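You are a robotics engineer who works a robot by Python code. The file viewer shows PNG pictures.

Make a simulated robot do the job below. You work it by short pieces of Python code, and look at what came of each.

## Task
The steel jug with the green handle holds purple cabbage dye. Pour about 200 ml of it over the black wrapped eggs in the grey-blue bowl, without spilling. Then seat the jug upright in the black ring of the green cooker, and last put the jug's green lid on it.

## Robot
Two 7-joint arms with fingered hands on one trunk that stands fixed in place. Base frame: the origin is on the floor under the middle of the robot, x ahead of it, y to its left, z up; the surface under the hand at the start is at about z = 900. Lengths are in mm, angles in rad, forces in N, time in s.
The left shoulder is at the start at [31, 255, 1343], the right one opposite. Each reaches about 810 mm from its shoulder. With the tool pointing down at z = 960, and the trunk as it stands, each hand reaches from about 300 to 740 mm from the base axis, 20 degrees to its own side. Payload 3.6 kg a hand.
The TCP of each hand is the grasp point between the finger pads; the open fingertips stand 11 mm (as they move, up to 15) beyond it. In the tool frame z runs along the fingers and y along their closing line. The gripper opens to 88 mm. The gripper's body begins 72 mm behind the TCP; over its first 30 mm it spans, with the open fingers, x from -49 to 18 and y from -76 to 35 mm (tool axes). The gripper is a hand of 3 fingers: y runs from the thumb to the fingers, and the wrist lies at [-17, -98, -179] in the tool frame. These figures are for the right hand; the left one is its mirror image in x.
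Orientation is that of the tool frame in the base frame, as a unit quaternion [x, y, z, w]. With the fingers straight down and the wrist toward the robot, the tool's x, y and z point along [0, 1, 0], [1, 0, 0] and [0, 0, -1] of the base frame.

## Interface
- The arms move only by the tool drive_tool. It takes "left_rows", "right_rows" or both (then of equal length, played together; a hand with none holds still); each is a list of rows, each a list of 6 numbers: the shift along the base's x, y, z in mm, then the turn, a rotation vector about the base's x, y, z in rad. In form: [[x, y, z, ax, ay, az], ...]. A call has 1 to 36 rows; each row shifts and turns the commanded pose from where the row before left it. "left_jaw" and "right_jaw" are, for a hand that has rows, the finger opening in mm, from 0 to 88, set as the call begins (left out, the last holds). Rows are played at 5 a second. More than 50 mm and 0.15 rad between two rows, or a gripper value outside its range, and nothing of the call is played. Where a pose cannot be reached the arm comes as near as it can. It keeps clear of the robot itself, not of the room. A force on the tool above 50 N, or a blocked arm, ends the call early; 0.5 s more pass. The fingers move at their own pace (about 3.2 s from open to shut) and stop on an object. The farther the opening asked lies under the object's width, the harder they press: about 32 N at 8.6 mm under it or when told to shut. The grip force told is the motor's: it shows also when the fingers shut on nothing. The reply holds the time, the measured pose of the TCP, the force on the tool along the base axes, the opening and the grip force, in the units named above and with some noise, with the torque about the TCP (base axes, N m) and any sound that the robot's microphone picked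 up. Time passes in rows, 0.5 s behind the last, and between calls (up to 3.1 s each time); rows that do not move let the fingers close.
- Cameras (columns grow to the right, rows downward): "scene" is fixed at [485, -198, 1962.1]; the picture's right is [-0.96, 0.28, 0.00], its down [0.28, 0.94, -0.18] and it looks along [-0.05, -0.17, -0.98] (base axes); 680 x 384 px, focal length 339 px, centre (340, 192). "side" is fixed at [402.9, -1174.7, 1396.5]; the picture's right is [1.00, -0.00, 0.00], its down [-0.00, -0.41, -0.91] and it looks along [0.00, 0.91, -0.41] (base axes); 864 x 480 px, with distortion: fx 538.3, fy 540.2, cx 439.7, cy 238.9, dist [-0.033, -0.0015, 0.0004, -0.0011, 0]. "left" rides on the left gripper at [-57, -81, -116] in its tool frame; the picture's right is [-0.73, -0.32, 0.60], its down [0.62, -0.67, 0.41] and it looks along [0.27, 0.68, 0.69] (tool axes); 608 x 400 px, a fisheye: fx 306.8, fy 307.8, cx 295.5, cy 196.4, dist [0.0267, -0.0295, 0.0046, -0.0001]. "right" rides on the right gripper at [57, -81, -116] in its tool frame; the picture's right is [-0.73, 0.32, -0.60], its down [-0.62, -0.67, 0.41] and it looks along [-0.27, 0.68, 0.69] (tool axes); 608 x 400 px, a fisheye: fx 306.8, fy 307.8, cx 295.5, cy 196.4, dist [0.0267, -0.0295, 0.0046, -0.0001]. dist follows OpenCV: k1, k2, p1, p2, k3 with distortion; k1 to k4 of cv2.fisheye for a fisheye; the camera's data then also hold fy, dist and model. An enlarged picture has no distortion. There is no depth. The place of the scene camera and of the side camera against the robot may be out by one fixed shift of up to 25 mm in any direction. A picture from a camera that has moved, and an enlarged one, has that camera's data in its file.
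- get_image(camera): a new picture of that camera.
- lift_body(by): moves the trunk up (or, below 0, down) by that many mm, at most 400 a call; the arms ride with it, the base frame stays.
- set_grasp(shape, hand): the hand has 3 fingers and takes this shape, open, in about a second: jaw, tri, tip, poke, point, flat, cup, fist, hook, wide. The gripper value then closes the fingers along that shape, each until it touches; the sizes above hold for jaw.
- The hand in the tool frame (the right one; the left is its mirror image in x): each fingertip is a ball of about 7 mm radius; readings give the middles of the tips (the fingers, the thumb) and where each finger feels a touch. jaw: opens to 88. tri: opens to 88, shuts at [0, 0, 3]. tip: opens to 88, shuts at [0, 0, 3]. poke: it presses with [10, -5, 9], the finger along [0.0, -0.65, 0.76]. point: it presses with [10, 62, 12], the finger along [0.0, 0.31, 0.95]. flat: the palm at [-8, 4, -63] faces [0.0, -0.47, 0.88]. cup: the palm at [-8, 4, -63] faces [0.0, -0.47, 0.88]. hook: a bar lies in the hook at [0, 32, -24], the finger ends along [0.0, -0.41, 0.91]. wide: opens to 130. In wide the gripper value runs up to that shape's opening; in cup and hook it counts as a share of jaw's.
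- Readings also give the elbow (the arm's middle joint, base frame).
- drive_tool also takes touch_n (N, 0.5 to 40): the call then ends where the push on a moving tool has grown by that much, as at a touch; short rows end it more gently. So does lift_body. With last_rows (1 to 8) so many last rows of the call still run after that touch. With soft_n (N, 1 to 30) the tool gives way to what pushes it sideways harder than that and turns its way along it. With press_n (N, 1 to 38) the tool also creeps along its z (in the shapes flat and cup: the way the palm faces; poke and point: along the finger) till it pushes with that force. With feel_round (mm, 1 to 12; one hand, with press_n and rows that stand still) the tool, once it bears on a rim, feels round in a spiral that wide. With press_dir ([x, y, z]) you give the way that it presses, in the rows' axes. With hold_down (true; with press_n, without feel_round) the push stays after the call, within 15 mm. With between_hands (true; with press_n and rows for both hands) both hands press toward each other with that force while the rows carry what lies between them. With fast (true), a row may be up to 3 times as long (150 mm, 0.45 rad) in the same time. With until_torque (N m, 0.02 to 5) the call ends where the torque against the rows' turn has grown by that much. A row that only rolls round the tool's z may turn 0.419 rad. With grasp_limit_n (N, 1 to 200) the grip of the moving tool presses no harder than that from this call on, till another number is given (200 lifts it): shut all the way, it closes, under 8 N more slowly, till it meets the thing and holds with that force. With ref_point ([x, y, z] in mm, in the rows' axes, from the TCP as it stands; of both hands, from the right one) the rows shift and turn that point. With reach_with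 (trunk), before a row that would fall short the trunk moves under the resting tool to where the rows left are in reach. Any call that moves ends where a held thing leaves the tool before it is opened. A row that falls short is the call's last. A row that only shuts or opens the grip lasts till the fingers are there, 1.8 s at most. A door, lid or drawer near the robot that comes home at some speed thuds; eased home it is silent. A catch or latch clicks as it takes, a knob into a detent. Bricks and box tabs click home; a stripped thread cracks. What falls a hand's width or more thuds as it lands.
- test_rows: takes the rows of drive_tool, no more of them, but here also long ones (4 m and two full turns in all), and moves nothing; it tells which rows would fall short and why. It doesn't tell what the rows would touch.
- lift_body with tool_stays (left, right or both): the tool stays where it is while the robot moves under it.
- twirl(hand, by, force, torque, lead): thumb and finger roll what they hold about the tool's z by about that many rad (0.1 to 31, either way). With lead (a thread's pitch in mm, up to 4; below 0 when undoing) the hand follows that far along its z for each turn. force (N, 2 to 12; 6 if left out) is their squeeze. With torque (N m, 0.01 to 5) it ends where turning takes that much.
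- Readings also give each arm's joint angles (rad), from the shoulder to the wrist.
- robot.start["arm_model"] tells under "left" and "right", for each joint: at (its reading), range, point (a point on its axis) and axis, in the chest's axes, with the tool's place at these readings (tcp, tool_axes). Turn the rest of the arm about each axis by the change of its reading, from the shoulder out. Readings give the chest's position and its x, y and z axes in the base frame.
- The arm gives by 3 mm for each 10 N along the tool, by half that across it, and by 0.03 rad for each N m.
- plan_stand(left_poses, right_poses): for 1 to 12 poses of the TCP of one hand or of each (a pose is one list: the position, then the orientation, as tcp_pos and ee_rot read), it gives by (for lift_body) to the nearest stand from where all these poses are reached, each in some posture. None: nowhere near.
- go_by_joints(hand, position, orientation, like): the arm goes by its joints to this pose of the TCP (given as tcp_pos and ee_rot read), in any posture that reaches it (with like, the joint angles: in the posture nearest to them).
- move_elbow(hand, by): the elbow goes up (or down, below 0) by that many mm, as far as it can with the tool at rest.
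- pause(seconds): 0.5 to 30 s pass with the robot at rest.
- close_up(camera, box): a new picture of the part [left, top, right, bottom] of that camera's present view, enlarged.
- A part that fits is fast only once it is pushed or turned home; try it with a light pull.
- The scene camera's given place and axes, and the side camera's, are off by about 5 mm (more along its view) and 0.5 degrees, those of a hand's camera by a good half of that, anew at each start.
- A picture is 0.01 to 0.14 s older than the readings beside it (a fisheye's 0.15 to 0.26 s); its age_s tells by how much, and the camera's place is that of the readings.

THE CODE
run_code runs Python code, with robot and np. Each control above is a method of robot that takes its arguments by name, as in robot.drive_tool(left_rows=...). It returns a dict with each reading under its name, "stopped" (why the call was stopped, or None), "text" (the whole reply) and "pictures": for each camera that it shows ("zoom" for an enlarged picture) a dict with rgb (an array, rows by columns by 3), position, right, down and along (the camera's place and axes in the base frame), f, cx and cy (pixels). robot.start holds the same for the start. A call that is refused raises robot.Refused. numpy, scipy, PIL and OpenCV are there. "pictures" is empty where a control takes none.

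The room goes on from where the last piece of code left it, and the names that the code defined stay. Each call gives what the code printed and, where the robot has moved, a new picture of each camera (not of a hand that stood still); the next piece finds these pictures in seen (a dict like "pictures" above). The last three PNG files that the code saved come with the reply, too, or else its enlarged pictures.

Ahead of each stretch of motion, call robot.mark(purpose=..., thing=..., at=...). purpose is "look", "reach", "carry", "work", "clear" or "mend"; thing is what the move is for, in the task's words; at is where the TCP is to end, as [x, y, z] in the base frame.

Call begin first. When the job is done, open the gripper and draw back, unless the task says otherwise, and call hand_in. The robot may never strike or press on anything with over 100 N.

Request:
begin()

```text
The code runs in /workdir/runs/start0.
clock: 0.0
left_tcp_pos: [477.7, -13.1, 1291.9]
left_ee_rot: [0.706, 0.708, -0.001, 0.0]
left_ft_force: [-0.3, -0.3, 1.1]
left_ft_torque: [-0.02, 0.0, 0.01]
left_grip_width: 87.9
left_grasp_force: 0.1
left_shape: jaw
left_fingertips: [[-10.3, 51.3, 2.6], [9.7, 50.6, 2.3], [-0.1, -51.2, 1.7]]
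left_joint angles: [1.534, 0.096, -1.077, 1.676, 0.848, -1.951, 1.251]
left_elbow: [344.6, 258.2, 1338.2]
right_tcp_pos: [328.2, -483.7, 1185.7]
right_ee_rot: [0.707, 0.707, 0.0, -0.001]
right_ft_force: [0.3, 0.6, -0.3]
right_ft_torque: [0.01, 0.0, -0.01]
right_grip_width: 87.6
right_grasp_force: 0.1
right_shape: jaw
right_fingertips: [[10.5, 51.2, 3.3], [-10.3, 51.6, 3.1], [-0.3, -50.8, 1.4]]
right_joint angles: [0.044, 2.524, -0.764, 2.243, 0.956, 0.086, 1.248]
right_elbow: [47.5, -451.0, 1585.1]
trunk travel left (down, up): [-485.0, 272.0]
chest position: [14.7, -1.4, 1342.8]
chest axes: [[0.9995, -0.0002, -0.0302], [0.0002, 1.0, 0.0012], [0.0302, -0.0012, 0.9995]]
at 0 s; pictures: scene, right, left, side
```

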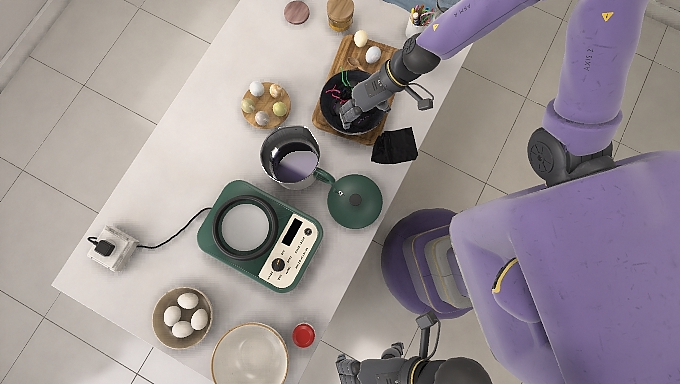

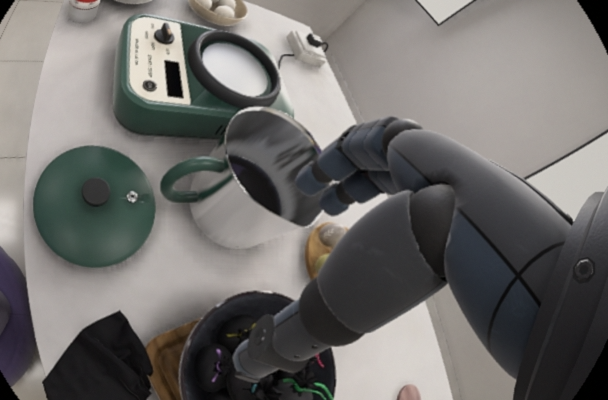

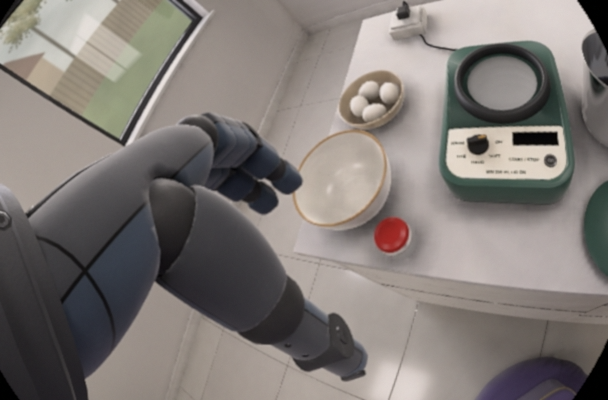

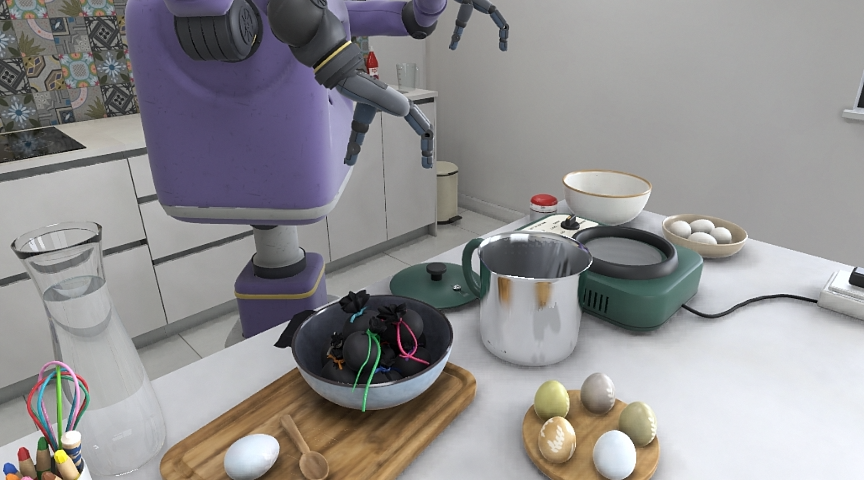

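```python
print(robot.start.keys())
for k,v in robot.start['pictures'].items():
    print(k,{a:b for a,b in v.items() if a!='rgb'})
print(robot.start['arm_model'])
from PIL import Image
def save(p,name): Image.fromarray(np.asarray(p['rgb']).astype('uint8')).save(name)
Z={}
def zoom(cam,box,name):
    r=robot.close_up(camera=cam,box=box)
    p=r['pictures']['zoom']; Z[name]=p; save(p,name+'.png'); print(name,p['rgb'].shape,{a:b for a,b in p.items() if a!='rgb'})
    return p
zoom('scene',[240,100,400,240],'s1');
zoom('side',[440,200,620,380],'d1');
zoom('right',[130,70,360,270],'r1');
```

```text
dict_keys(['stopped', 'text', 'clock', 'left_tcp_pos', 'left_ee_rot', 'left_ft_force', 'left_ft_torque', 'left_grip_width', 'left_grasp_force', 'left_shape', 'left_fingertips', 'left_joint angles', 'left_elbow', 'right_tcp_pos', 'right_ee_rot', 'right_ft_force', 'right_ft_torque', 'right_grip_width', 'right_grasp_force', 'right_shape', 'right_fingertips', 'right_joint angles', 'right_elbow', 'trunk travel left (down, up)', 'chest position', 'chest axes', 'pictures', 'arm_model'])
scene {'position': array([ 485. , -198. , 1962.1]), 'right': array([-0.9587,  0.2844,  0.    ]), 'down': array([ 0.2799,  0.9435, -0.1774]), 'along': array([-0.0504, -0.1701, -0.9841]), 'f': 339.0, 'cx': 340.0, 'cy': 192.0, 'age_s': 0.099}
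right {'position': array([ 247.9, -426.1, 1299.9]), 'right': array([ 0.3196, -0.7347,  0.5983]), 'down': array([-0.6647, -0.6238, -0.411 ]), 'along': array([ 0.6753, -0.2664, -0.6878]), 'f': 306.8, 'cx': 295.5, 'cy': 196.4, 'fy': 307.8, 'dist': array([ 0.0267, -0.0295,  0.0046, -0.0001]), 'model': 'fisheye', 'age_s': 0.235}
left {'position': array([ 397.2,  -71.2, 1408.4]), 'right': array([-0.3205, -0.7342, -0.5986]), 'down': array([-0.6662,  0.6239, -0.4086]), 'along': array([ 0.6734,  0.2678, -0.6891]), 'f': 306.8, 'cx': 295.5, 'cy': 196.4, 'fy': 307.8, 'dist': array([ 0.0267, -0.0295,  0.0046, -0.0001]), 'model': 'fisheye', 'age_s': 0.19}
side {'position': array([  402.9, -1174.7,  1396.5]), 'right': array([ 1.e+00, -6.e-04,  0.e+00]), 'down': array([-2.000e-04, -4.051e-01, -9.143e-01]), 'along': array([ 5.000e-04,  9.143e-01, -4.051e-01]), 'f': 538.3, 'cx': 439.7, 'cy': 238.9, 'fy': 540.2, 'dist': array([-0.033 , -0.0015,  0.0004, -0.0011,  0.    ]), 'model': 'radial', 'age_s': 0.074}
{'left': {'at': [1.5338, 0.09599, -1.07687, 1.67621, 0.84858, -1.95075, 1.25175], 'range': [[-1.15192, 2.96706], [-0.40143, 2.56563], [-2.56563, 2.56563], [0.03491, 2.51327], [-2.86234, 2.86234], [-2.00713, 2.00713], [-3.00197, 3.00197]], 'point': [[16.9, 188.2, 0.5], [16.9, 256.2, 0.5], [110.0, 265.2, -2.8], [330.2, 260.6, 3.4], [359.0, 179.5, 47.4], [358.1, 6.9, 140.1], [392.5, 6.9, 97.2]], 'axis': [[0.0, -1.0, 0.0012], [0.0347, 0.0012, 0.9994], [-0.9948, -0.0958, 0.0347], [0.0149, -0.473, -0.8809], [0.0044, 0.8811, -0.473], [-0.7405, -0.315, -0.5937], [-0.6258, 0.0009, 0.78]], 'slides': [False, False, False, False, False, False, False], 'tcp': [461.3, -10.1, -35.8], 'tool_axes': [[-0.0005, 1.0, -0.0016], [0.9995, 0.0006, 0.0304], [0.0304, -0.0016, -0.9995]]}, 'right': {'at': [0.04433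, 2.52444, -0.76376, 2.2424, 0.95644, 0.0857, 1.24791], 'range': [[-1.15192, 2.96706], [-0.40143, 2.56563], [-2.56563, 2.56563], [0.03491, 2.51327], [-2.86234, 2.86234], [-2.00713, 2.00713], [-3.00197, 3.00197]], 'point': [[16.9, -184.9, 1.0], [16.9, -253.0, 1.1], [13.3, -307.1, 77.4], [26.6, -449.7, 244.8], [94.7, -480.7, 183.7], [212.8, -496.9, 28.3], [247.3, -496.9, -14.6]], 'axis': [[0.0, -1.0, 0.0012], [-0.9989, 0.0, -0.0466], [-0.0381, -0.5777, 0.8153], [0.6714, 0.5895, 0.4491], [0.603, -0.0824, -0.7934], [0.739, -0.3168, 0.5946], [0.6265, -0.0013, -0.7794]], 'slides': [False, False, False, False, False, False, False], 'tcp': [316.2, -480.4, -147.5], 'tool_axes': [[0.0004, 1.0, -0.0014], [0.9995, -0.0003, 0.0313], [0.0313, -0.0014, -0.9995]]}}
s1 (384, 680, 3) {'position': array([ 485. , -198. , 1962.1]), 'right': array([-0.9587,  0.2844,  0.    ]), 'down': array([ 0.2799,  0.9435, -0.1774]), 'along': array([-0.0504, -0.1701, -0.9841]), 'f': 929.7, 'cx': 394.9, 'cy': 252.3, 'age_s': 0.099}
d1 (480, 864, 3) {'position': array([  402.9, -1174.7,  1396.5]), 'right': array([ 1.e+00, -6.e-04,  0.e+00]), 'down': array([-2.000e-04, -4.051e-01, -9.143e-01]), 'along': array([ 5.000e-04,  9.143e-01, -4.051e-01]), 'f': 1431.7, 'cx': 189.9, 'cy': 103.6, 'age_s': 0.074}
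r1 (608, 608, 3) {'position': array([ 247.9, -426.1, 1299.9]), 'right': array([ 0.3196, -0.7347,  0.5983]), 'down': array([-0.6647, -0.6238, -0.411 ]), 'along': array([ 0.6753, -0.2664, -0.6878]), 'f': 706.9, 'cx': 448.7, 'cy': 379.4, 'age_s': 0.235}
at 0 s; pictures: s1.png, d1.png, r1.png
```

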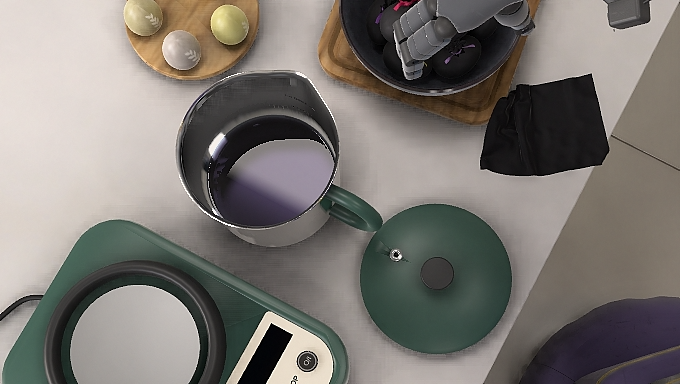

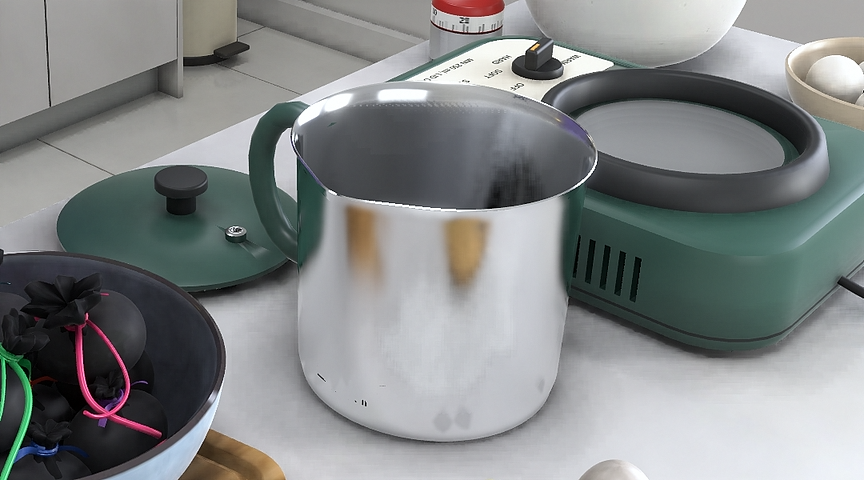

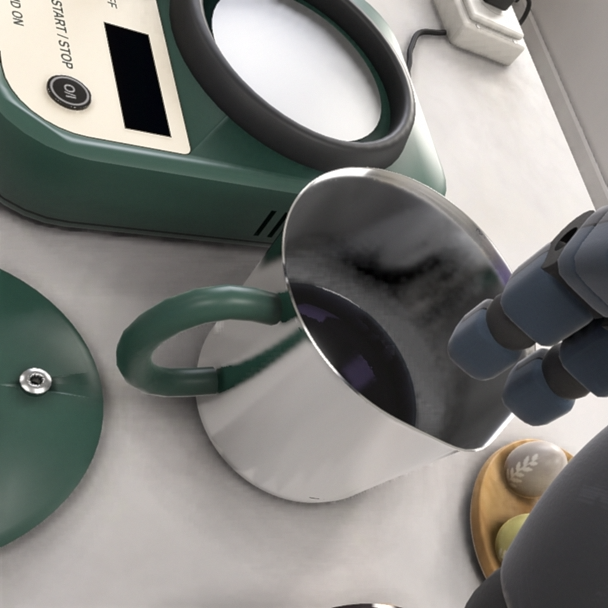

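```python
zoom('scene',[255,118,345,198],'s2');
zoom('side',[270,270,480,420],'d2');
zoom('left',[420,10,608,220],'l1');
```

```text
s2 (384, 680, 3) {'position': array([ 485. , -198. , 1962.1]), 'right': array([-0.9587,  0.2844,  0.    ]), 'down': array([ 0.2799,  0.9435, -0.1774]), 'along': array([-0.0504, -0.1701, -0.9841]), 'f': 1627.1, 'cx': 532.0, 'cy': 355.2, 'age_s': 0.099}
d2 (480, 864, 3) {'position': array([  402.9, -1174.7,  1396.5]), 'right': array([ 1.e+00, -6.e-04,  0.e+00]), 'down': array([-2.000e-04, -4.051e-01, -9.143e-01]), 'along': array([ 5.000e-04,  9.143e-01, -4.051e-01]), 'f': 1715.9, 'cx': 639.3, 'cy': -98.9, 'age_s': 0.074}
l1 (608, 608, 3) {'position': array([ 397.2,  -71.2, 1408.4]), 'right': array([-0.3205, -0.7342, -0.5986]), 'down': array([-0.6662,  0.6239, -0.4086]), 'along': array([ 0.6734,  0.2678, -0.6891]), 'f': 268.2, 'cx': 32.6, 'cy': 575.0, 'age_s': 0.19}
at 0 s; pictures: s2.png, d2.png, l1.png
```

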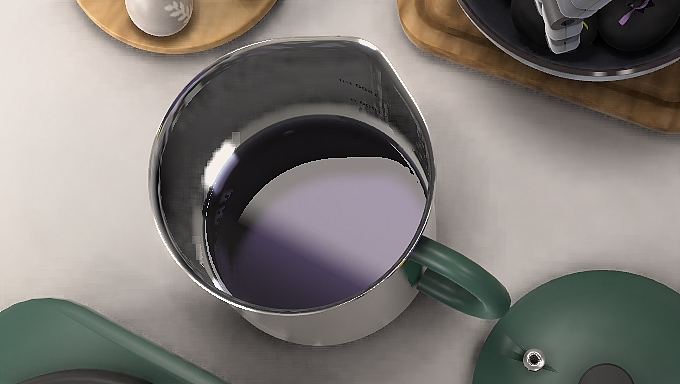

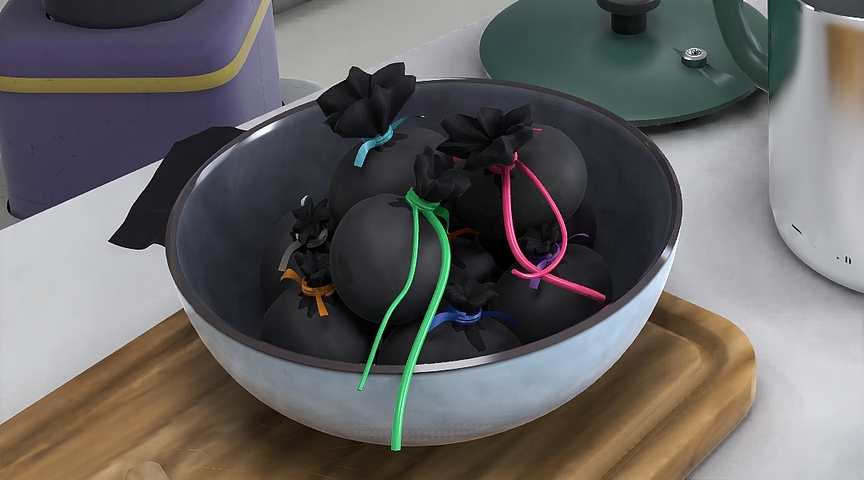

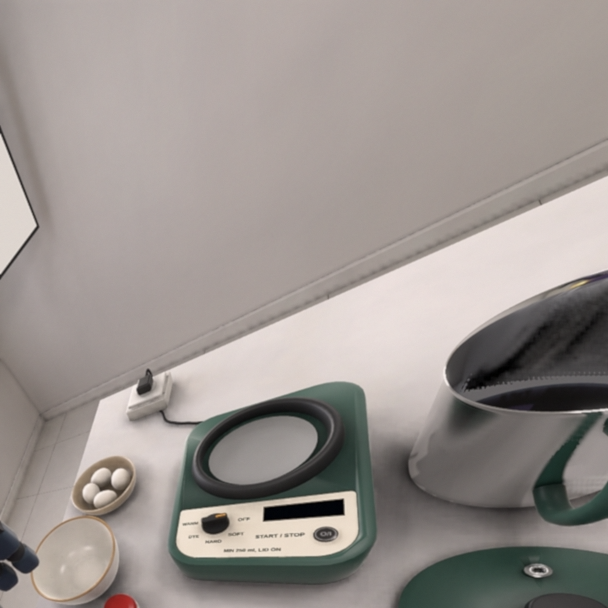

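```python
import cv2
from scipy.spatial.transform import Rotation as Rot
from scipy.optimize import least_squares
def ray(p,u,v):
    f=p['f']; fy=p.get('fy',f)
    K=np.array([[f,0,p['cx']],[0,fy,p['cy']],[0,0,1.]])
    pt=np.array([[[u,v]]],float)
    if p.get('model')=='fisheye':
        x,y=(u-p['cx'])/f,(v-p['cy'])/fy
        td=np.hypot(x,y); k=p['dist']; t=td
        for i in range(30):
            t-= (t*(1+k[0]*t**2+k[1]*t**4+k[2]*t**6+k[3]*t**8)-td)/(1+3*k[0]*t**2+5*k[1]*t**4+7*k[2]*t**6+9*k[3]*t**8)
        d=np.sin(t)*(x*p['right']+y*p['down'])/max(td,1e-9)+np.cos(t)*p['along']
    else:
        if p.get('dist') is not None:
            x,y=cv2.undistortPoints(pt,K,np.array(p['dist']))[0,0]
        else: x,y=(u-p['cx'])/f,(v-p['cy'])/fy
        d=x*p['right']+y*p['down']+p['along']
    return np.array(p['position'],float),d/np.linalg.norm(d)
def proj(p,X):
    X=np.atleast_2d(np.array(X,float))-p['position']
    x,y,z=X@p['right'],X@p['down'],X@p['along']
    f=p['f']; fy=p.get('fy',f)
    if p.get('model')=='fisheye':
        r=np.hypot(x,y); t=np.arctan2(r,z); k=p['dist']
        td=t*(1+k[0]*t**2+k[1]*t**4+k[2]*t**6+k[3]*t**8)
        a,b=x/r*td,y/r*td
    else:
        a,b=x/z,y/z
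        if p.get('dist') is not None:
            k1,k2,p1,p2,k3=p['dist']; r2=a*a+b*b; s=1+k1*r2+k2*r2**2+k3*r2**3
            a,b=a*s+2*p1*a*b+p2*(r2+2*a*a), b*s+p1*(r2+2*b*b)+2*p2*a*b
    return np.c_[f*a+p['cx'],fy*b+p['cy']]
def onz(p,u,v,z):
    o,d=ray(p,u,v); return o+d*(z-o[2])/d[2]
def tri(*obs):
    A=np.zeros((3,3));b=np.zeros(3);R=[]
    for p,u,v in obs:
        o,d=ray(p,u,v);M=np.eye(3)-np.outer(d,d);A+=M;b+=M@o;R.append((o,d))
    X=np.linalg.solve(A,b)
    return X.round(1),[round(float(np.linalg.norm(np.cross(X-o,d))),1) for o,d in R]
np.set_printoptions(suppress=True,precision=3,linewidth=160)
print('lid vent',tri((Z['s1'],396,255),(Z['d1'],236,231),(Z['r1'],36,380),(Z['l1'],538,570)))
print('lid vent hands',tri((Z['r1'],36,380),(Z['l1'],538,570)))
print('lid vent fixed',tri((Z['s1'],396,255),(Z['d1'],236,231)))
print('button',tri((Z['s1'],307,361),(Z['r1'],69,92),(Z['l1'],326,534)))
print('button hands',tri((Z['r1'],69,92),(Z['l1'],326,534)))
print('knob',tri((Z['s1'],437,273),(Z['d1'],181,178)))
zoom('scene',[280,122,325,162],'s3');
zoom('side',[380,245,490,320],'d3');
zoom('right',[20,130,170,280],'r2');
```

```text
lid vent (array([ 425.6, -367.1,  941.5]), [8.0, 10.0, 8.6, 8.3])
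lid vent hands (array([ 419.6, -368.3,  932.6]), [1.1, 1.1])
lid vent fixed (array([ 432.9, -369.6,  950.5]), [0.0, 0.0])
button (array([ 548.2, -282.3,  974.6]), [8.5, 3.9, 7.5])
button hands (array([ 539.2, -281.7,  981.9]), [0.8, 0.8])
knob (array([ 397.3, -334.7,  970.9]), [0.2, 0.2])
s3 (384, 680, 3) {'position': array([ 485. , -198. , 1962.1]), 'right': array([-0.959,  0.284,  0.   ]), 'down': array([ 0.28 ,  0.944, -0.177]), 'along': array([-0.05 , -0.17 , -0.984]), 'f': 3254.1, 'cx': 700.0, 'cy': 672.0, 'age_s': 0.099}
d3 (480, 864, 3) {'position': array([  402.9, -1174.7,  1396.5]), 'right': array([ 1.   , -0.001,  0.   ]), 'down': array([-0.   , -0.405, -0.914]), 'along': array([ 0.001,  0.914, -0.405]), 'f': 3451.1, 'cx': 461.9, 'cy': -39.0, 'age_s': 0.074}
r2 (608, 608, 3) {'position': array([ 247.9, -426.1, 1299.9]), 'right': array([ 0.32 , -0.735,  0.598]), 'down': array([-0.665, -0.624, -0.411]), 'along': array([ 0.675, -0.266, -0.688]), 'f': 704.0, 'cx': 911.9, 'cy': 273.8, 'age_s': 0.235}
at 0 s; pictures: s3.png, d3.png, r2.png
```

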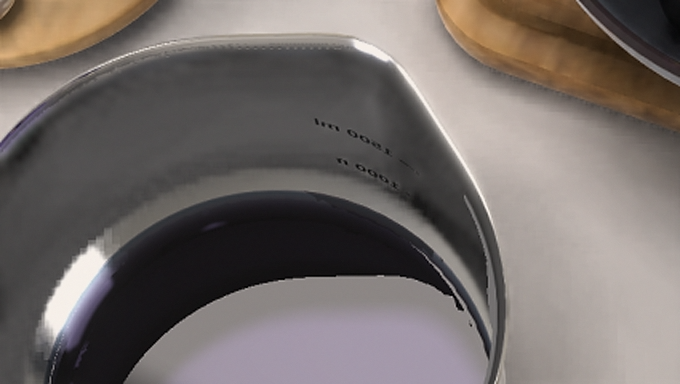

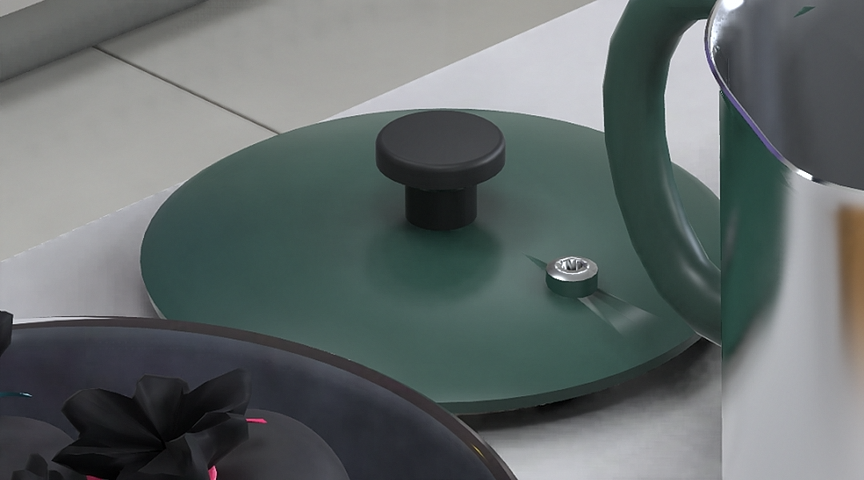

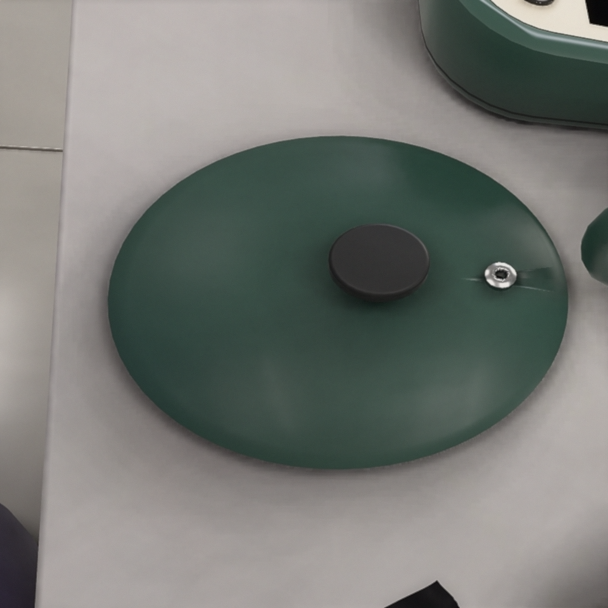

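```python
from PIL import ImageDraw
S=robot.start
def tips(r,h):
    R=Rot.from_quat(r[h+'_ee_rot']); return R.apply(np.array(r[h+'_fingertips']))+np.array(r[h+'_tcp_pos'])
def draw(p,name,pts=(),curves=(),scale=1):
    im=Image.fromarray(np.asarray(p['rgb']).astype('uint8'))
    if scale!=1: im=im.resize((int(im.width*scale),int(im.height*scale)),Image.BICUBIC)
    d=ImageDraw.Draw(im)
    cols=['red','yellow','cyan','magenta','lime','orange']
    for X in pts:
        u,v=(proj(p,X)[0])*scale; d.line([u-4,v,u+4,v],fill='red'); d.line([u,v-4,u,v+4],fill='red')
    for i,c in enumerate(curves):
        q=proj(p,c)*scale
        for u,v in q: d.ellipse([u-.7,v-.7,u+.7,v+.7],fill=cols[i%6])
    im.save(name+'.png')
print(tips(S,'right'),tips(S,'left'))
zoom('side',[330,110,450,180],'d4'); draw(Z['d4'],'d4',tips(S,'right'))
zoom('side',[420,5,530,65],'d5'); draw(Z['d5'],'d5',tips(S,'left'))
zoom('scene',[310,60,430,140],'s4'); draw(Z['s4'],'s4',tips(S,'right'))
```

```text
[[ 379.395 -473.195 1182.342]
 [ 379.796 -493.996 1182.512]
 [ 277.398 -483.998 1184.371]] [[ 529.025  -23.259 1289.242]
 [ 528.269   -3.26  1289.515]
 [ 426.498  -13.347 1290.273]]
d4 (480, 864, 3) {'position': array([  402.9, -1174.7,  1396.5]), 'right': array([ 1.   , -0.001,  0.   ]), 'down': array([-0.   , -0.405, -0.914]), 'along': array([ 0.001,  0.914, -0.405]), 'f': 3683.1, 'cx': 772.8, 'cy': 881.5, 'age_s': 0.074}
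d5 (480, 864, 3) {'position': array([  402.9, -1174.7,  1396.5]), 'right': array([ 1.   , -0.001,  0.   ]), 'down': array([-0.   , -0.405, -0.914]), 'along': array([ 0.001,  0.914, -0.405]), 'f': 4196.4, 'cx': 153.5, 'cy': 1834.3, 'age_s': 0.074}
s4 (384, 680, 3) {'position': array([ 485. , -198. , 1962.1]), 'right': array([-0.959,  0.284,  0.   ]), 'down': array([ 0.28 ,  0.944, -0.177]), 'along': array([-0.05 , -0.17 , -0.984]), 'f': 1627.1, 'cx': 196.0, 'cy': 633.6, 'age_s': 0.099}
at 0 s; pictures: d4.png, d5.png, s4.png
```

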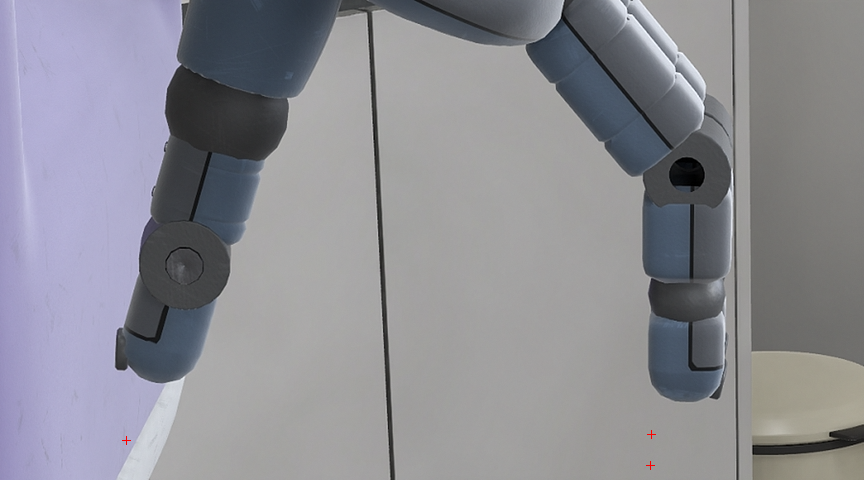

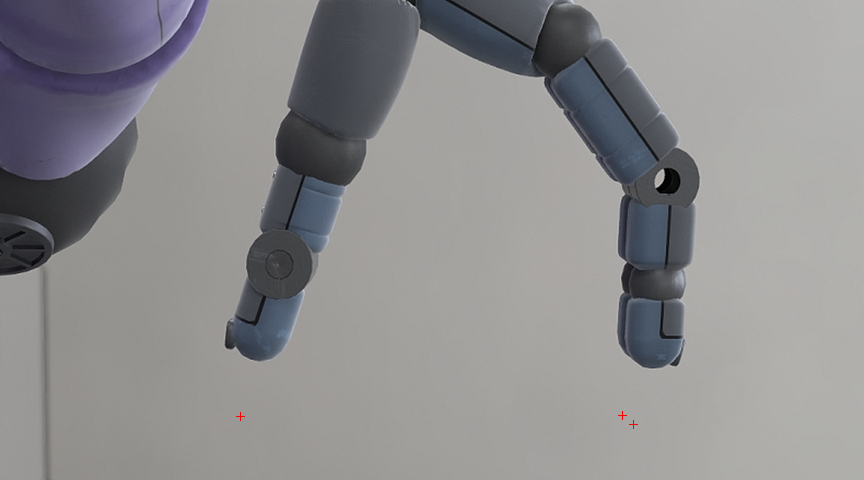

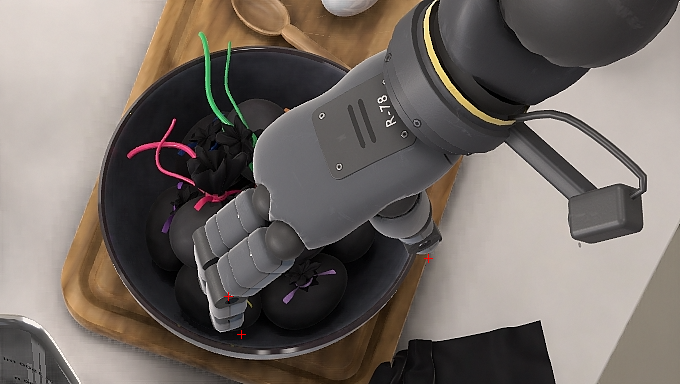

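```python
zoom('left',[435,30,585,210],'l2');
zoom('right',[110,0,340,150],'r3');
zoom('scene',[190,170,335,300],'s5');
```

```text
l2 (608, 608, 3) {'position': array([ 397.2,  -71.2, 1408.4]), 'right': array([-0.321, -0.734, -0.599]), 'down': array([-0.666,  0.624, -0.409]), 'along': array([ 0.673,  0.268, -0.689]), 'f': 516.5, 'cx': -251.5, 'cy': 533.4, 'age_s': 0.19}
r3 (608, 608, 3) {'position': array([ 247.9, -426.1, 1299.9]), 'right': array([ 0.32 , -0.735,  0.598]), 'down': array([-0.665, -0.624, -0.411]), 'along': array([ 0.675, -0.266, -0.688]), 'f': 613.6, 'cx': 504.5, 'cy': 617.0, 'age_s': 0.235}
s5 (384, 680, 3) {'position': array([ 485. , -198. , 1962.1]), 'right': array([-0.959,  0.284,  0.   ]), 'down': array([ 0.28 ,  0.944, -0.177]), 'along': array([-0.05 , -0.17 , -0.984]), 'f': 1001.3, 'cx': 568.9, 'cy': 65.0, 'age_s': 0.099}
at 0 s; pictures: l2.png, r3.png, s5.png
```

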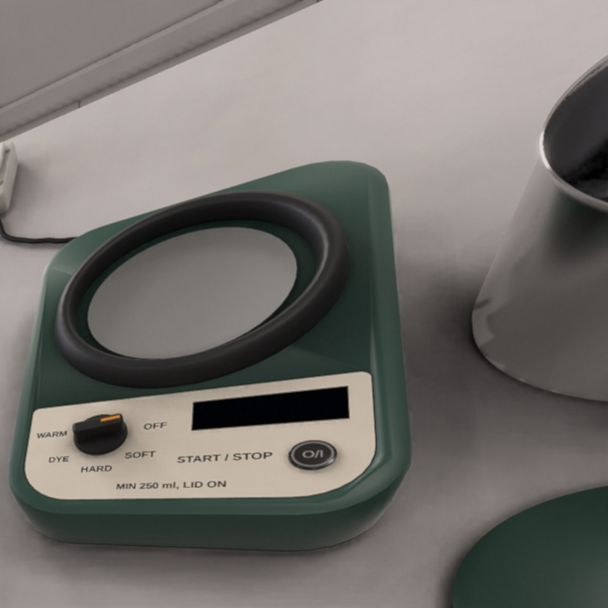

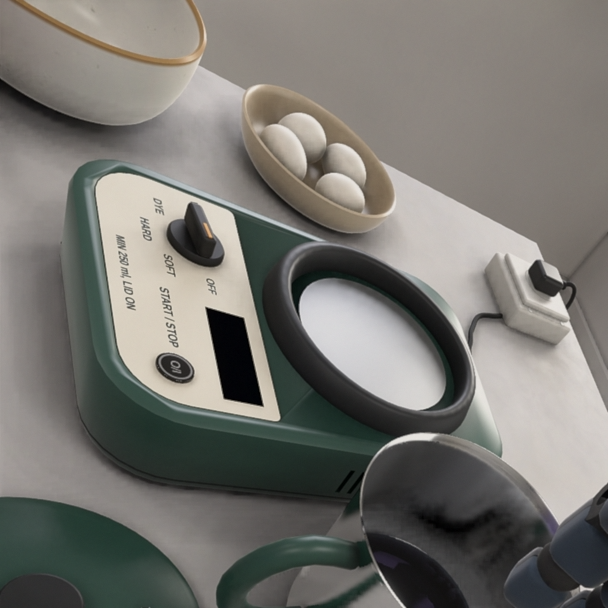

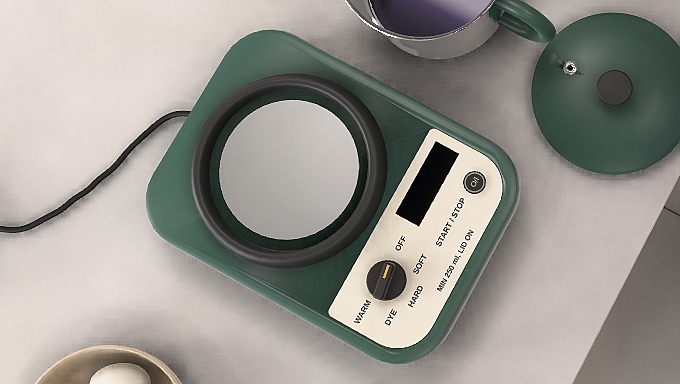

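```python
zoom('side',[510,185,720,335],'d6');
zoom('scene',[75,215,335,384],'s6');
zoom('left',[280,0,480,260],'l3');
```

```text
d6 (480, 864, 3) {'position': array([  402.9, -1174.7,  1396.5]), 'right': array([ 1.   , -0.001,  0.   ]), 'down': array([-0.   , -0.405, -0.914]), 'along': array([ 0.001,  0.914, -0.405]), 'f': 1709.2, 'cx': -130.3, 'cy': 172.6, 'age_s': 0.074}
s6 (384, 680, 3) {'position': array([ 485. , -198. , 1962.1]), 'right': array([-0.959,  0.284,  0.   ]), 'down': array([ 0.28 ,  0.944, -0.177]), 'along': array([-0.05 , -0.17 , -0.984]), 'f': 770.2, 'cx': 646.7, 'cy': -52.3, 'age_s': 0.099}
l3 (608, 608, 3) {'position': array([ 397.2,  -71.2, 1408.4]), 'right': array([-0.321, -0.734, -0.599]), 'down': array([-0.666,  0.624, -0.409]), 'along': array([ 0.673,  0.268, -0.689]), 'f': 550.7, 'cx': 94.9, 'cy': 476.9, 'age_s': 0.19}
at 0 s; pictures: d6.png, s6.png, l3.png
```

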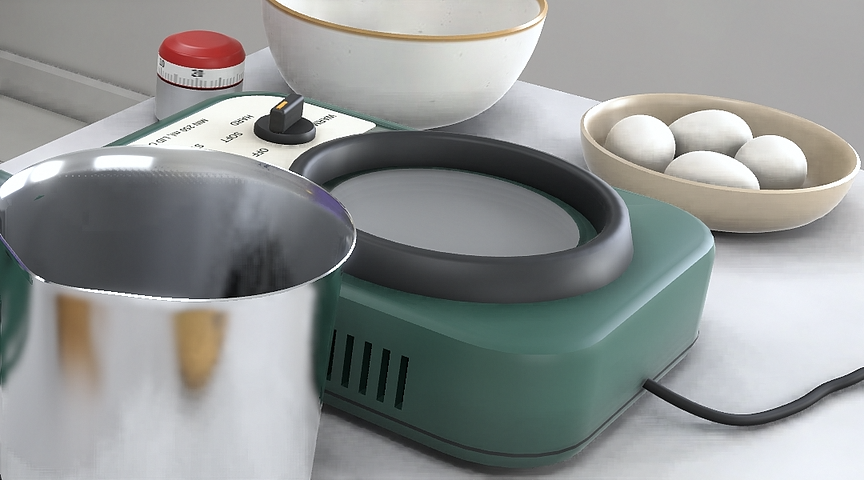

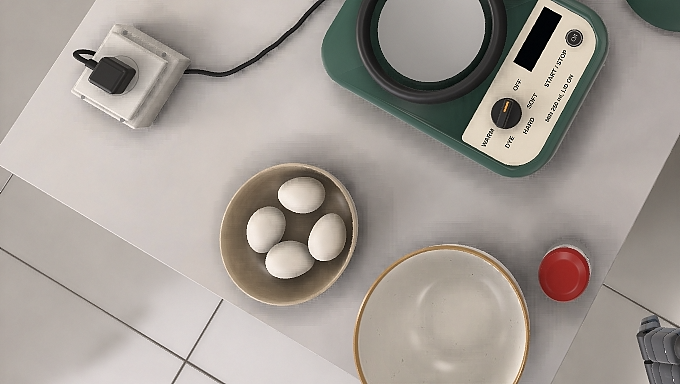

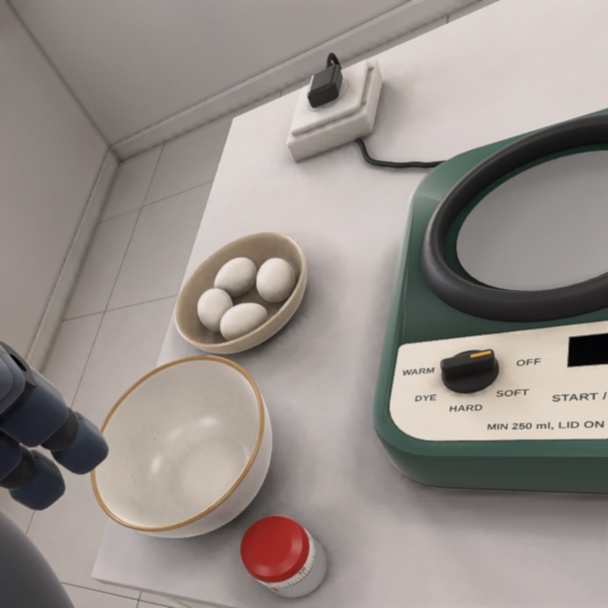

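```python
for k in ['scene','side','left','right']: Z[{'scene':'s0','side':'d0','left':'l0','right':'r0'}[k]]=S['pictures'][k]
feat={
 'vent':[('s1',396,255),('s5',570,68),('d1',236,231),('d3',572,267),('r1',36,380),('r2',501,274),('l1',538,570)],
 'knob':[('s1',437,273),('s5',615,87.5),('d3',440.5,140),('r2',379,259)],
 'button':[('s5',474.5,182),('r1',69,92),('r3',175,367),('l2',313,454)],
 'dispA':[('s5',436,141),('r3',263,406),('l2',347.5,385.5),('r1',171,137)],
 'dispB':[('s5',459,153),('r3',224,399),('l2',349.5,418),('r1',125,128)],
 'dispC':[('s5',417.5,226),('r3',205.5,307),('l2',191.5,430),('r1',107,22)],
 'dispD':[('s5',395.5,214),('r3',244,318),('l2',192.5,402),('r1',148,35)],
 'orange':[('s5',386.5,271),('r3',207,229),('l2',110,418.5),('l3',481,354),('d6',282,104.5)],
 'OFF':[('s5',400.5,243),('r3',211,286),('l2',155,426),('d6',261,153)],
 'SOFT':[('s5',419.5,264),('r3',169,266),('l2',140,455),('d6',241,138)],
 'HARD':[('s5',415.5,296),('r3',146,229),('l2',96,469),('d6',241,120)],
 'timer':[('s6',564,275),('l3',273,546),('d6',201,40)],
 'corner':[('s0',52,286),('l3',234,118)],
}
known=[(tips(S,'right')[2],'d4',162,349),(tips(S,'right')[1],'d4',686,367),(tips(S,'left')[2],'d5',264,335),(tips(S,'left')[0],'d5',655,341),
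 (tips(S,'right')[0],'s4',230,319)]
camof=lambda n:{'s':0,'d':1,'l':2,'r':3}[n[0]]
def adj(p,c,par):
    q=dict(p); t=par[3+6*c:6+6*c]; w=par[6+6*c:9+6*c]
    A=np.array([p['right'],p['down'],p['along']]).T
    A2=A@Rot.from_rotvec(w).as_matrix()
    q['right'],q['down'],q['along']=A2.T
    q['position']=np.array(p['position'])+A@t+(par[:3] if c<2 else 0)
    return q
def ang(p,X,u,v):
    o,d=ray(p,u,v); e=X-o; e=e/np.linalg.norm(e); return np.cross(d,e)
def bundle():
    names=list(feat)
    X0=np.array([tri(*[(Z[n],u,v) for n,u,v in feat[k]])[0] for k in names])
    def res(x):
        par=x[:27]; X=x[27:].reshape(-1,3); r=[par[:3]/14]
        for c in range(4):
            r+= [par[3+6*c:6+6*c]/(np.array([3,3,6]) if c<2 else np.array([1.8,1.8,3])), par[6+6*c:9+6*c]/(0.006 if c<2 else 0.0035)]
        P={}
        def g(n):
            if n not in P: P[n]=adj(Z[n],camof(n),par)
            return P[n]
        for k,Xk in zip(names,X):
            for n,u,v in feat[k]: r.append(ang(g(n),Xk,u,v)/(0.0012 if k not in('timer','corner') else 0.003))
        for Xk,n,u,v in known: r.append(ang(g(n),Xk,u,v)/(0.0012 if n[0]=='d' else 0.003))
        return np.concatenate(r)
    s=least_squares(res,np.r_[np.zeros(27),X0.ravel()],x_scale='jac')
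    par=s.x[:27]; print('cost',s.cost); print(par[:3]); print(par[3:].reshape(4,6))
    return par
PAR=bundle()
def C(n): return adj(Z[n],camof(n),PAR)
for k in feat: print(k,tri(*[(C(n),u,v) for n,u,v in feat[k]]))
for X,n,u,v in known: print(n,proj(C(n),X)-[u,v])
```

```text
cost 16.97242418803114
[ -5.919  -1.795 -19.195]
[[-0.063  0.623  7.594 -0.001  0.003  0.003]
 [-0.41  -0.87  -2.984 -0.002 -0.002  0.007]
 [-2.051 -1.256  1.409  0.001 -0.004 -0.003]
 [ 0.496 -0.266  2.835 -0.001  0.001  0.   ]]
vent (array([ 424.1, -369.6,  929. ]), [0.1, 0.0, 0.1, 0.3, 0.2, 0.2, 0.4])
knob (array([ 388.4, -334.4,  949.7]), [0.4, 0.4, 0.4, 0.4])
button (array([ 545.4, -282.1,  977.7]), [0.2, 0.3, 0.2, 0.2])
dispA (array([ 570.4, -330.3,  976.7]), [0.2, 0.3, 0.2, 0.2])
dispB (array([ 552.4, -312.7,  976.6]), [0.4, 0.0, 0.2, 0.3])
dispC (array([ 608.4, -258. ,  976. ]), [0.2, 0.6, 0.5, 0.9])
dispD (array([ 625.9, -275.3,  975.7]), [0.6, 0.4, 0.2, 0.2])
orange (array([ 643.3, -225.4,  998.1]), [0.2, 0.3, 0.4, 0.3, 0.9])
OFF (array([ 627.9, -247.1,  975.7]), [0.3, 0.3, 0.1, 0.6])
SOFT (array([ 617.3, -223.5,  974.4]), [1.1, 0.9, 1.3, 3.0])
HARD (array([ 626.8, -196.2,  976. ]), [0.5, 0.6, 0.4, 1.2])
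timer (array([633.8, -16.8, 964.4]), [0.8, 0.8, 0.2])
corner (array([1313.4, -353.3,  903.9]), [1.6, 1.6])
d4 [[-1.647 -1.943]]
d4 [[ 1.445 -0.213]]
d5 [[-0.586  1.771]]
d5 [[ 3.313 -0.056]]
s4 [[-3.738  2.279]]
at 0 s; pictures: none, as the robot has not moved
```

```python
def circ(c,r,n=120,R=None):
    a=np.linspace(0,2*np.pi,n,endpoint=False); P=np.c_[r*np.cos(a),r*np.sin(a),0*a]
    if R is not None: P=R.apply(P)
    return P+np.array(c)
def fitc(obs,x0,fixz=None,fixr=None):
    def res(x):
        r=[]
        for p,pts in obs:
            for u,v in pts:
                o,d=ray(p,u,v); X=o+d*(x[2]-o[2])/d[2]
                e=X[:2]-x[:2]; n=e/np.linalg.norm(e)
                t=np.array([-n[1],n[0],0]); m=np.cross(d,t); m/=np.linalg.norm(m)
                r.append((np.linalg.norm(e)-x[3])*abs(m[:2]@n))
        if fixz is not None: r.append(10*(x[2]-fixz))
        if fixr is not None: r.append(10*(x[3]-fixr))
        return np.array(r)
    s=least_squares(res,np.array(x0,float)); return s.x.round(1),s.fun.round(1)
rim=fitc([(C('s2'),[(149,176),(158,122),(193,74),(160,238),(192,283),(240,308),(285,314),(340,304),(390,274),(424,230),(436,178)]),
 (C('d1'),[(598,156),(572,117),(510,94),(420,83),(340,92),(291,135),(570,188),(520,206)]),
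 (C('r1'),[(281,252),(292,207),(320,177),(365,167),(420,180),(470,217),(290,300),(315,350)])],[560,-440,1030,70]); print('rim',rim)
plate=fitc([(C('s5'),[(219,172),(289,100),(359,167),(289,240),(240,121),(339,121),(239,220),(338,219)]),
 (C('l2'),[(88,318),(297,268),(230,227),(150,359),(130,259),(250,329)]),(C('d6'),[(420,168),(580,236),(520,188),(345,181)]),(C('r3'),[(299,306),(325,278),(446,382),(400,308)])],[700,-330,975,70]);print('plate',plate)
lid=fitc([(C('s1'),[(360,279),(512,279),(436,204),(436,353)]),(C('r2'),[(108,302),(568,302),(338,136),(338,468)]),(C('d3'),[(140,260),(440,109),(440,402),(250,143),(640,366)])],[388,-334,920,75]);print('lid',lid)
knob=fitc([(C('s1'),[(420,273),(454,273),(437,256),(437,290)]),(C('r2'),[(329,259),(429,260),(378,224)]),(C('d3'),[(375,147),(506,147),(440,111)])],[388,-334,949,17]);print('knob',knob)
bowl=fitc([(C('s4'),[(99,200),(125,112),(170,68),(262,46),(330,62),(140,305),(200,345),(262,354),(340,334),(400,280)]),(C('d2'),[(165,240),(684,205),(450,78),(440,372),(250,130),(620,118),(230,333),(620,307)])],[400,-570,1000,90]);print('bowl',bowl)
print('spout',tri((C('s3'),378,46),(C('d1'),332,197),(C('r1'),472,451)))
print('spout',tri((C('s3'),378,46),(C('d3'),802,178)))
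```

```text
rim (array([ 530.2, -490.4, 1050.4,   81.2]), array([-0.4,  1.5,  1.5,  0.9,  2. ,  0.7, -0.5, -1.1, -0.9, -0. , -0.4, -1.7, -0.4, -1.7, -1.5,  0.1, -0.2, -2.6, -1.4,  0.9, -0. , -0.2, -0.2,  0.9, -0.1,
        1. ,  1.1]))
plate (array([ 710.7, -344.5,  978.7,   66.1]), array([ 0.9,  0.3, -0.1,  0.6,  1.7, -1.7, -0. ,  1.1, -0.3,  0.3,  0.3,  0.1, -0.1, -0.7,  0.1, -2.2, -1.8,  0.8, -0.2,  0.2,  0.6, -0.6]))
lid (array([ 388.6, -334.8,  917.4,   83.6]), array([ 0.2,  0.8, -0.2, -0.3, -0.2, -0.1, -0.4, -0.4, -0.3,  0.3,  0.1,  0.4,  0.6]))
knob (array([ 388.6, -334.8,  949.3,   18.1]), array([ 0.2,  0.1,  0.4,  0.4, -0.4, -0.7, -0.5, -0.1,  0.3,  0.4]))
bowl (array([ 311.7, -611.4,  996.4,  100.7]), array([-1.7,  0.2,  1.8,  0.6,  0.2,  0.6,  1.5,  0.4, -0.1,  0. , -0.2, -0.3, -0.3,  0.1, -0.5, -1.2, -1.3, -0.6]))
spout (array([ 466.2, -552.2, 1049.8]), [0.9, 1.1, 1.0])
spout (array([ 465.7, -552.4, 1051.3]), [1.1, 1.1])
at 0 s; pictures: none, as the robot has not moved
```

```python
cs=[circ([530.2,-490.4,1050.4],81.2),circ([530.2,-490.4,900],76),circ([530.2,-490.4,950],76)]
draw(C('s2'),'a',curves=cs,scale=2);draw(C('d1'),'b',curves=cs,scale=1.6);draw(C('r1'),'c',curves=cs,scale=1.6)
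```

```text
at 0 s; pictures: a.png, b.png, c.png
```

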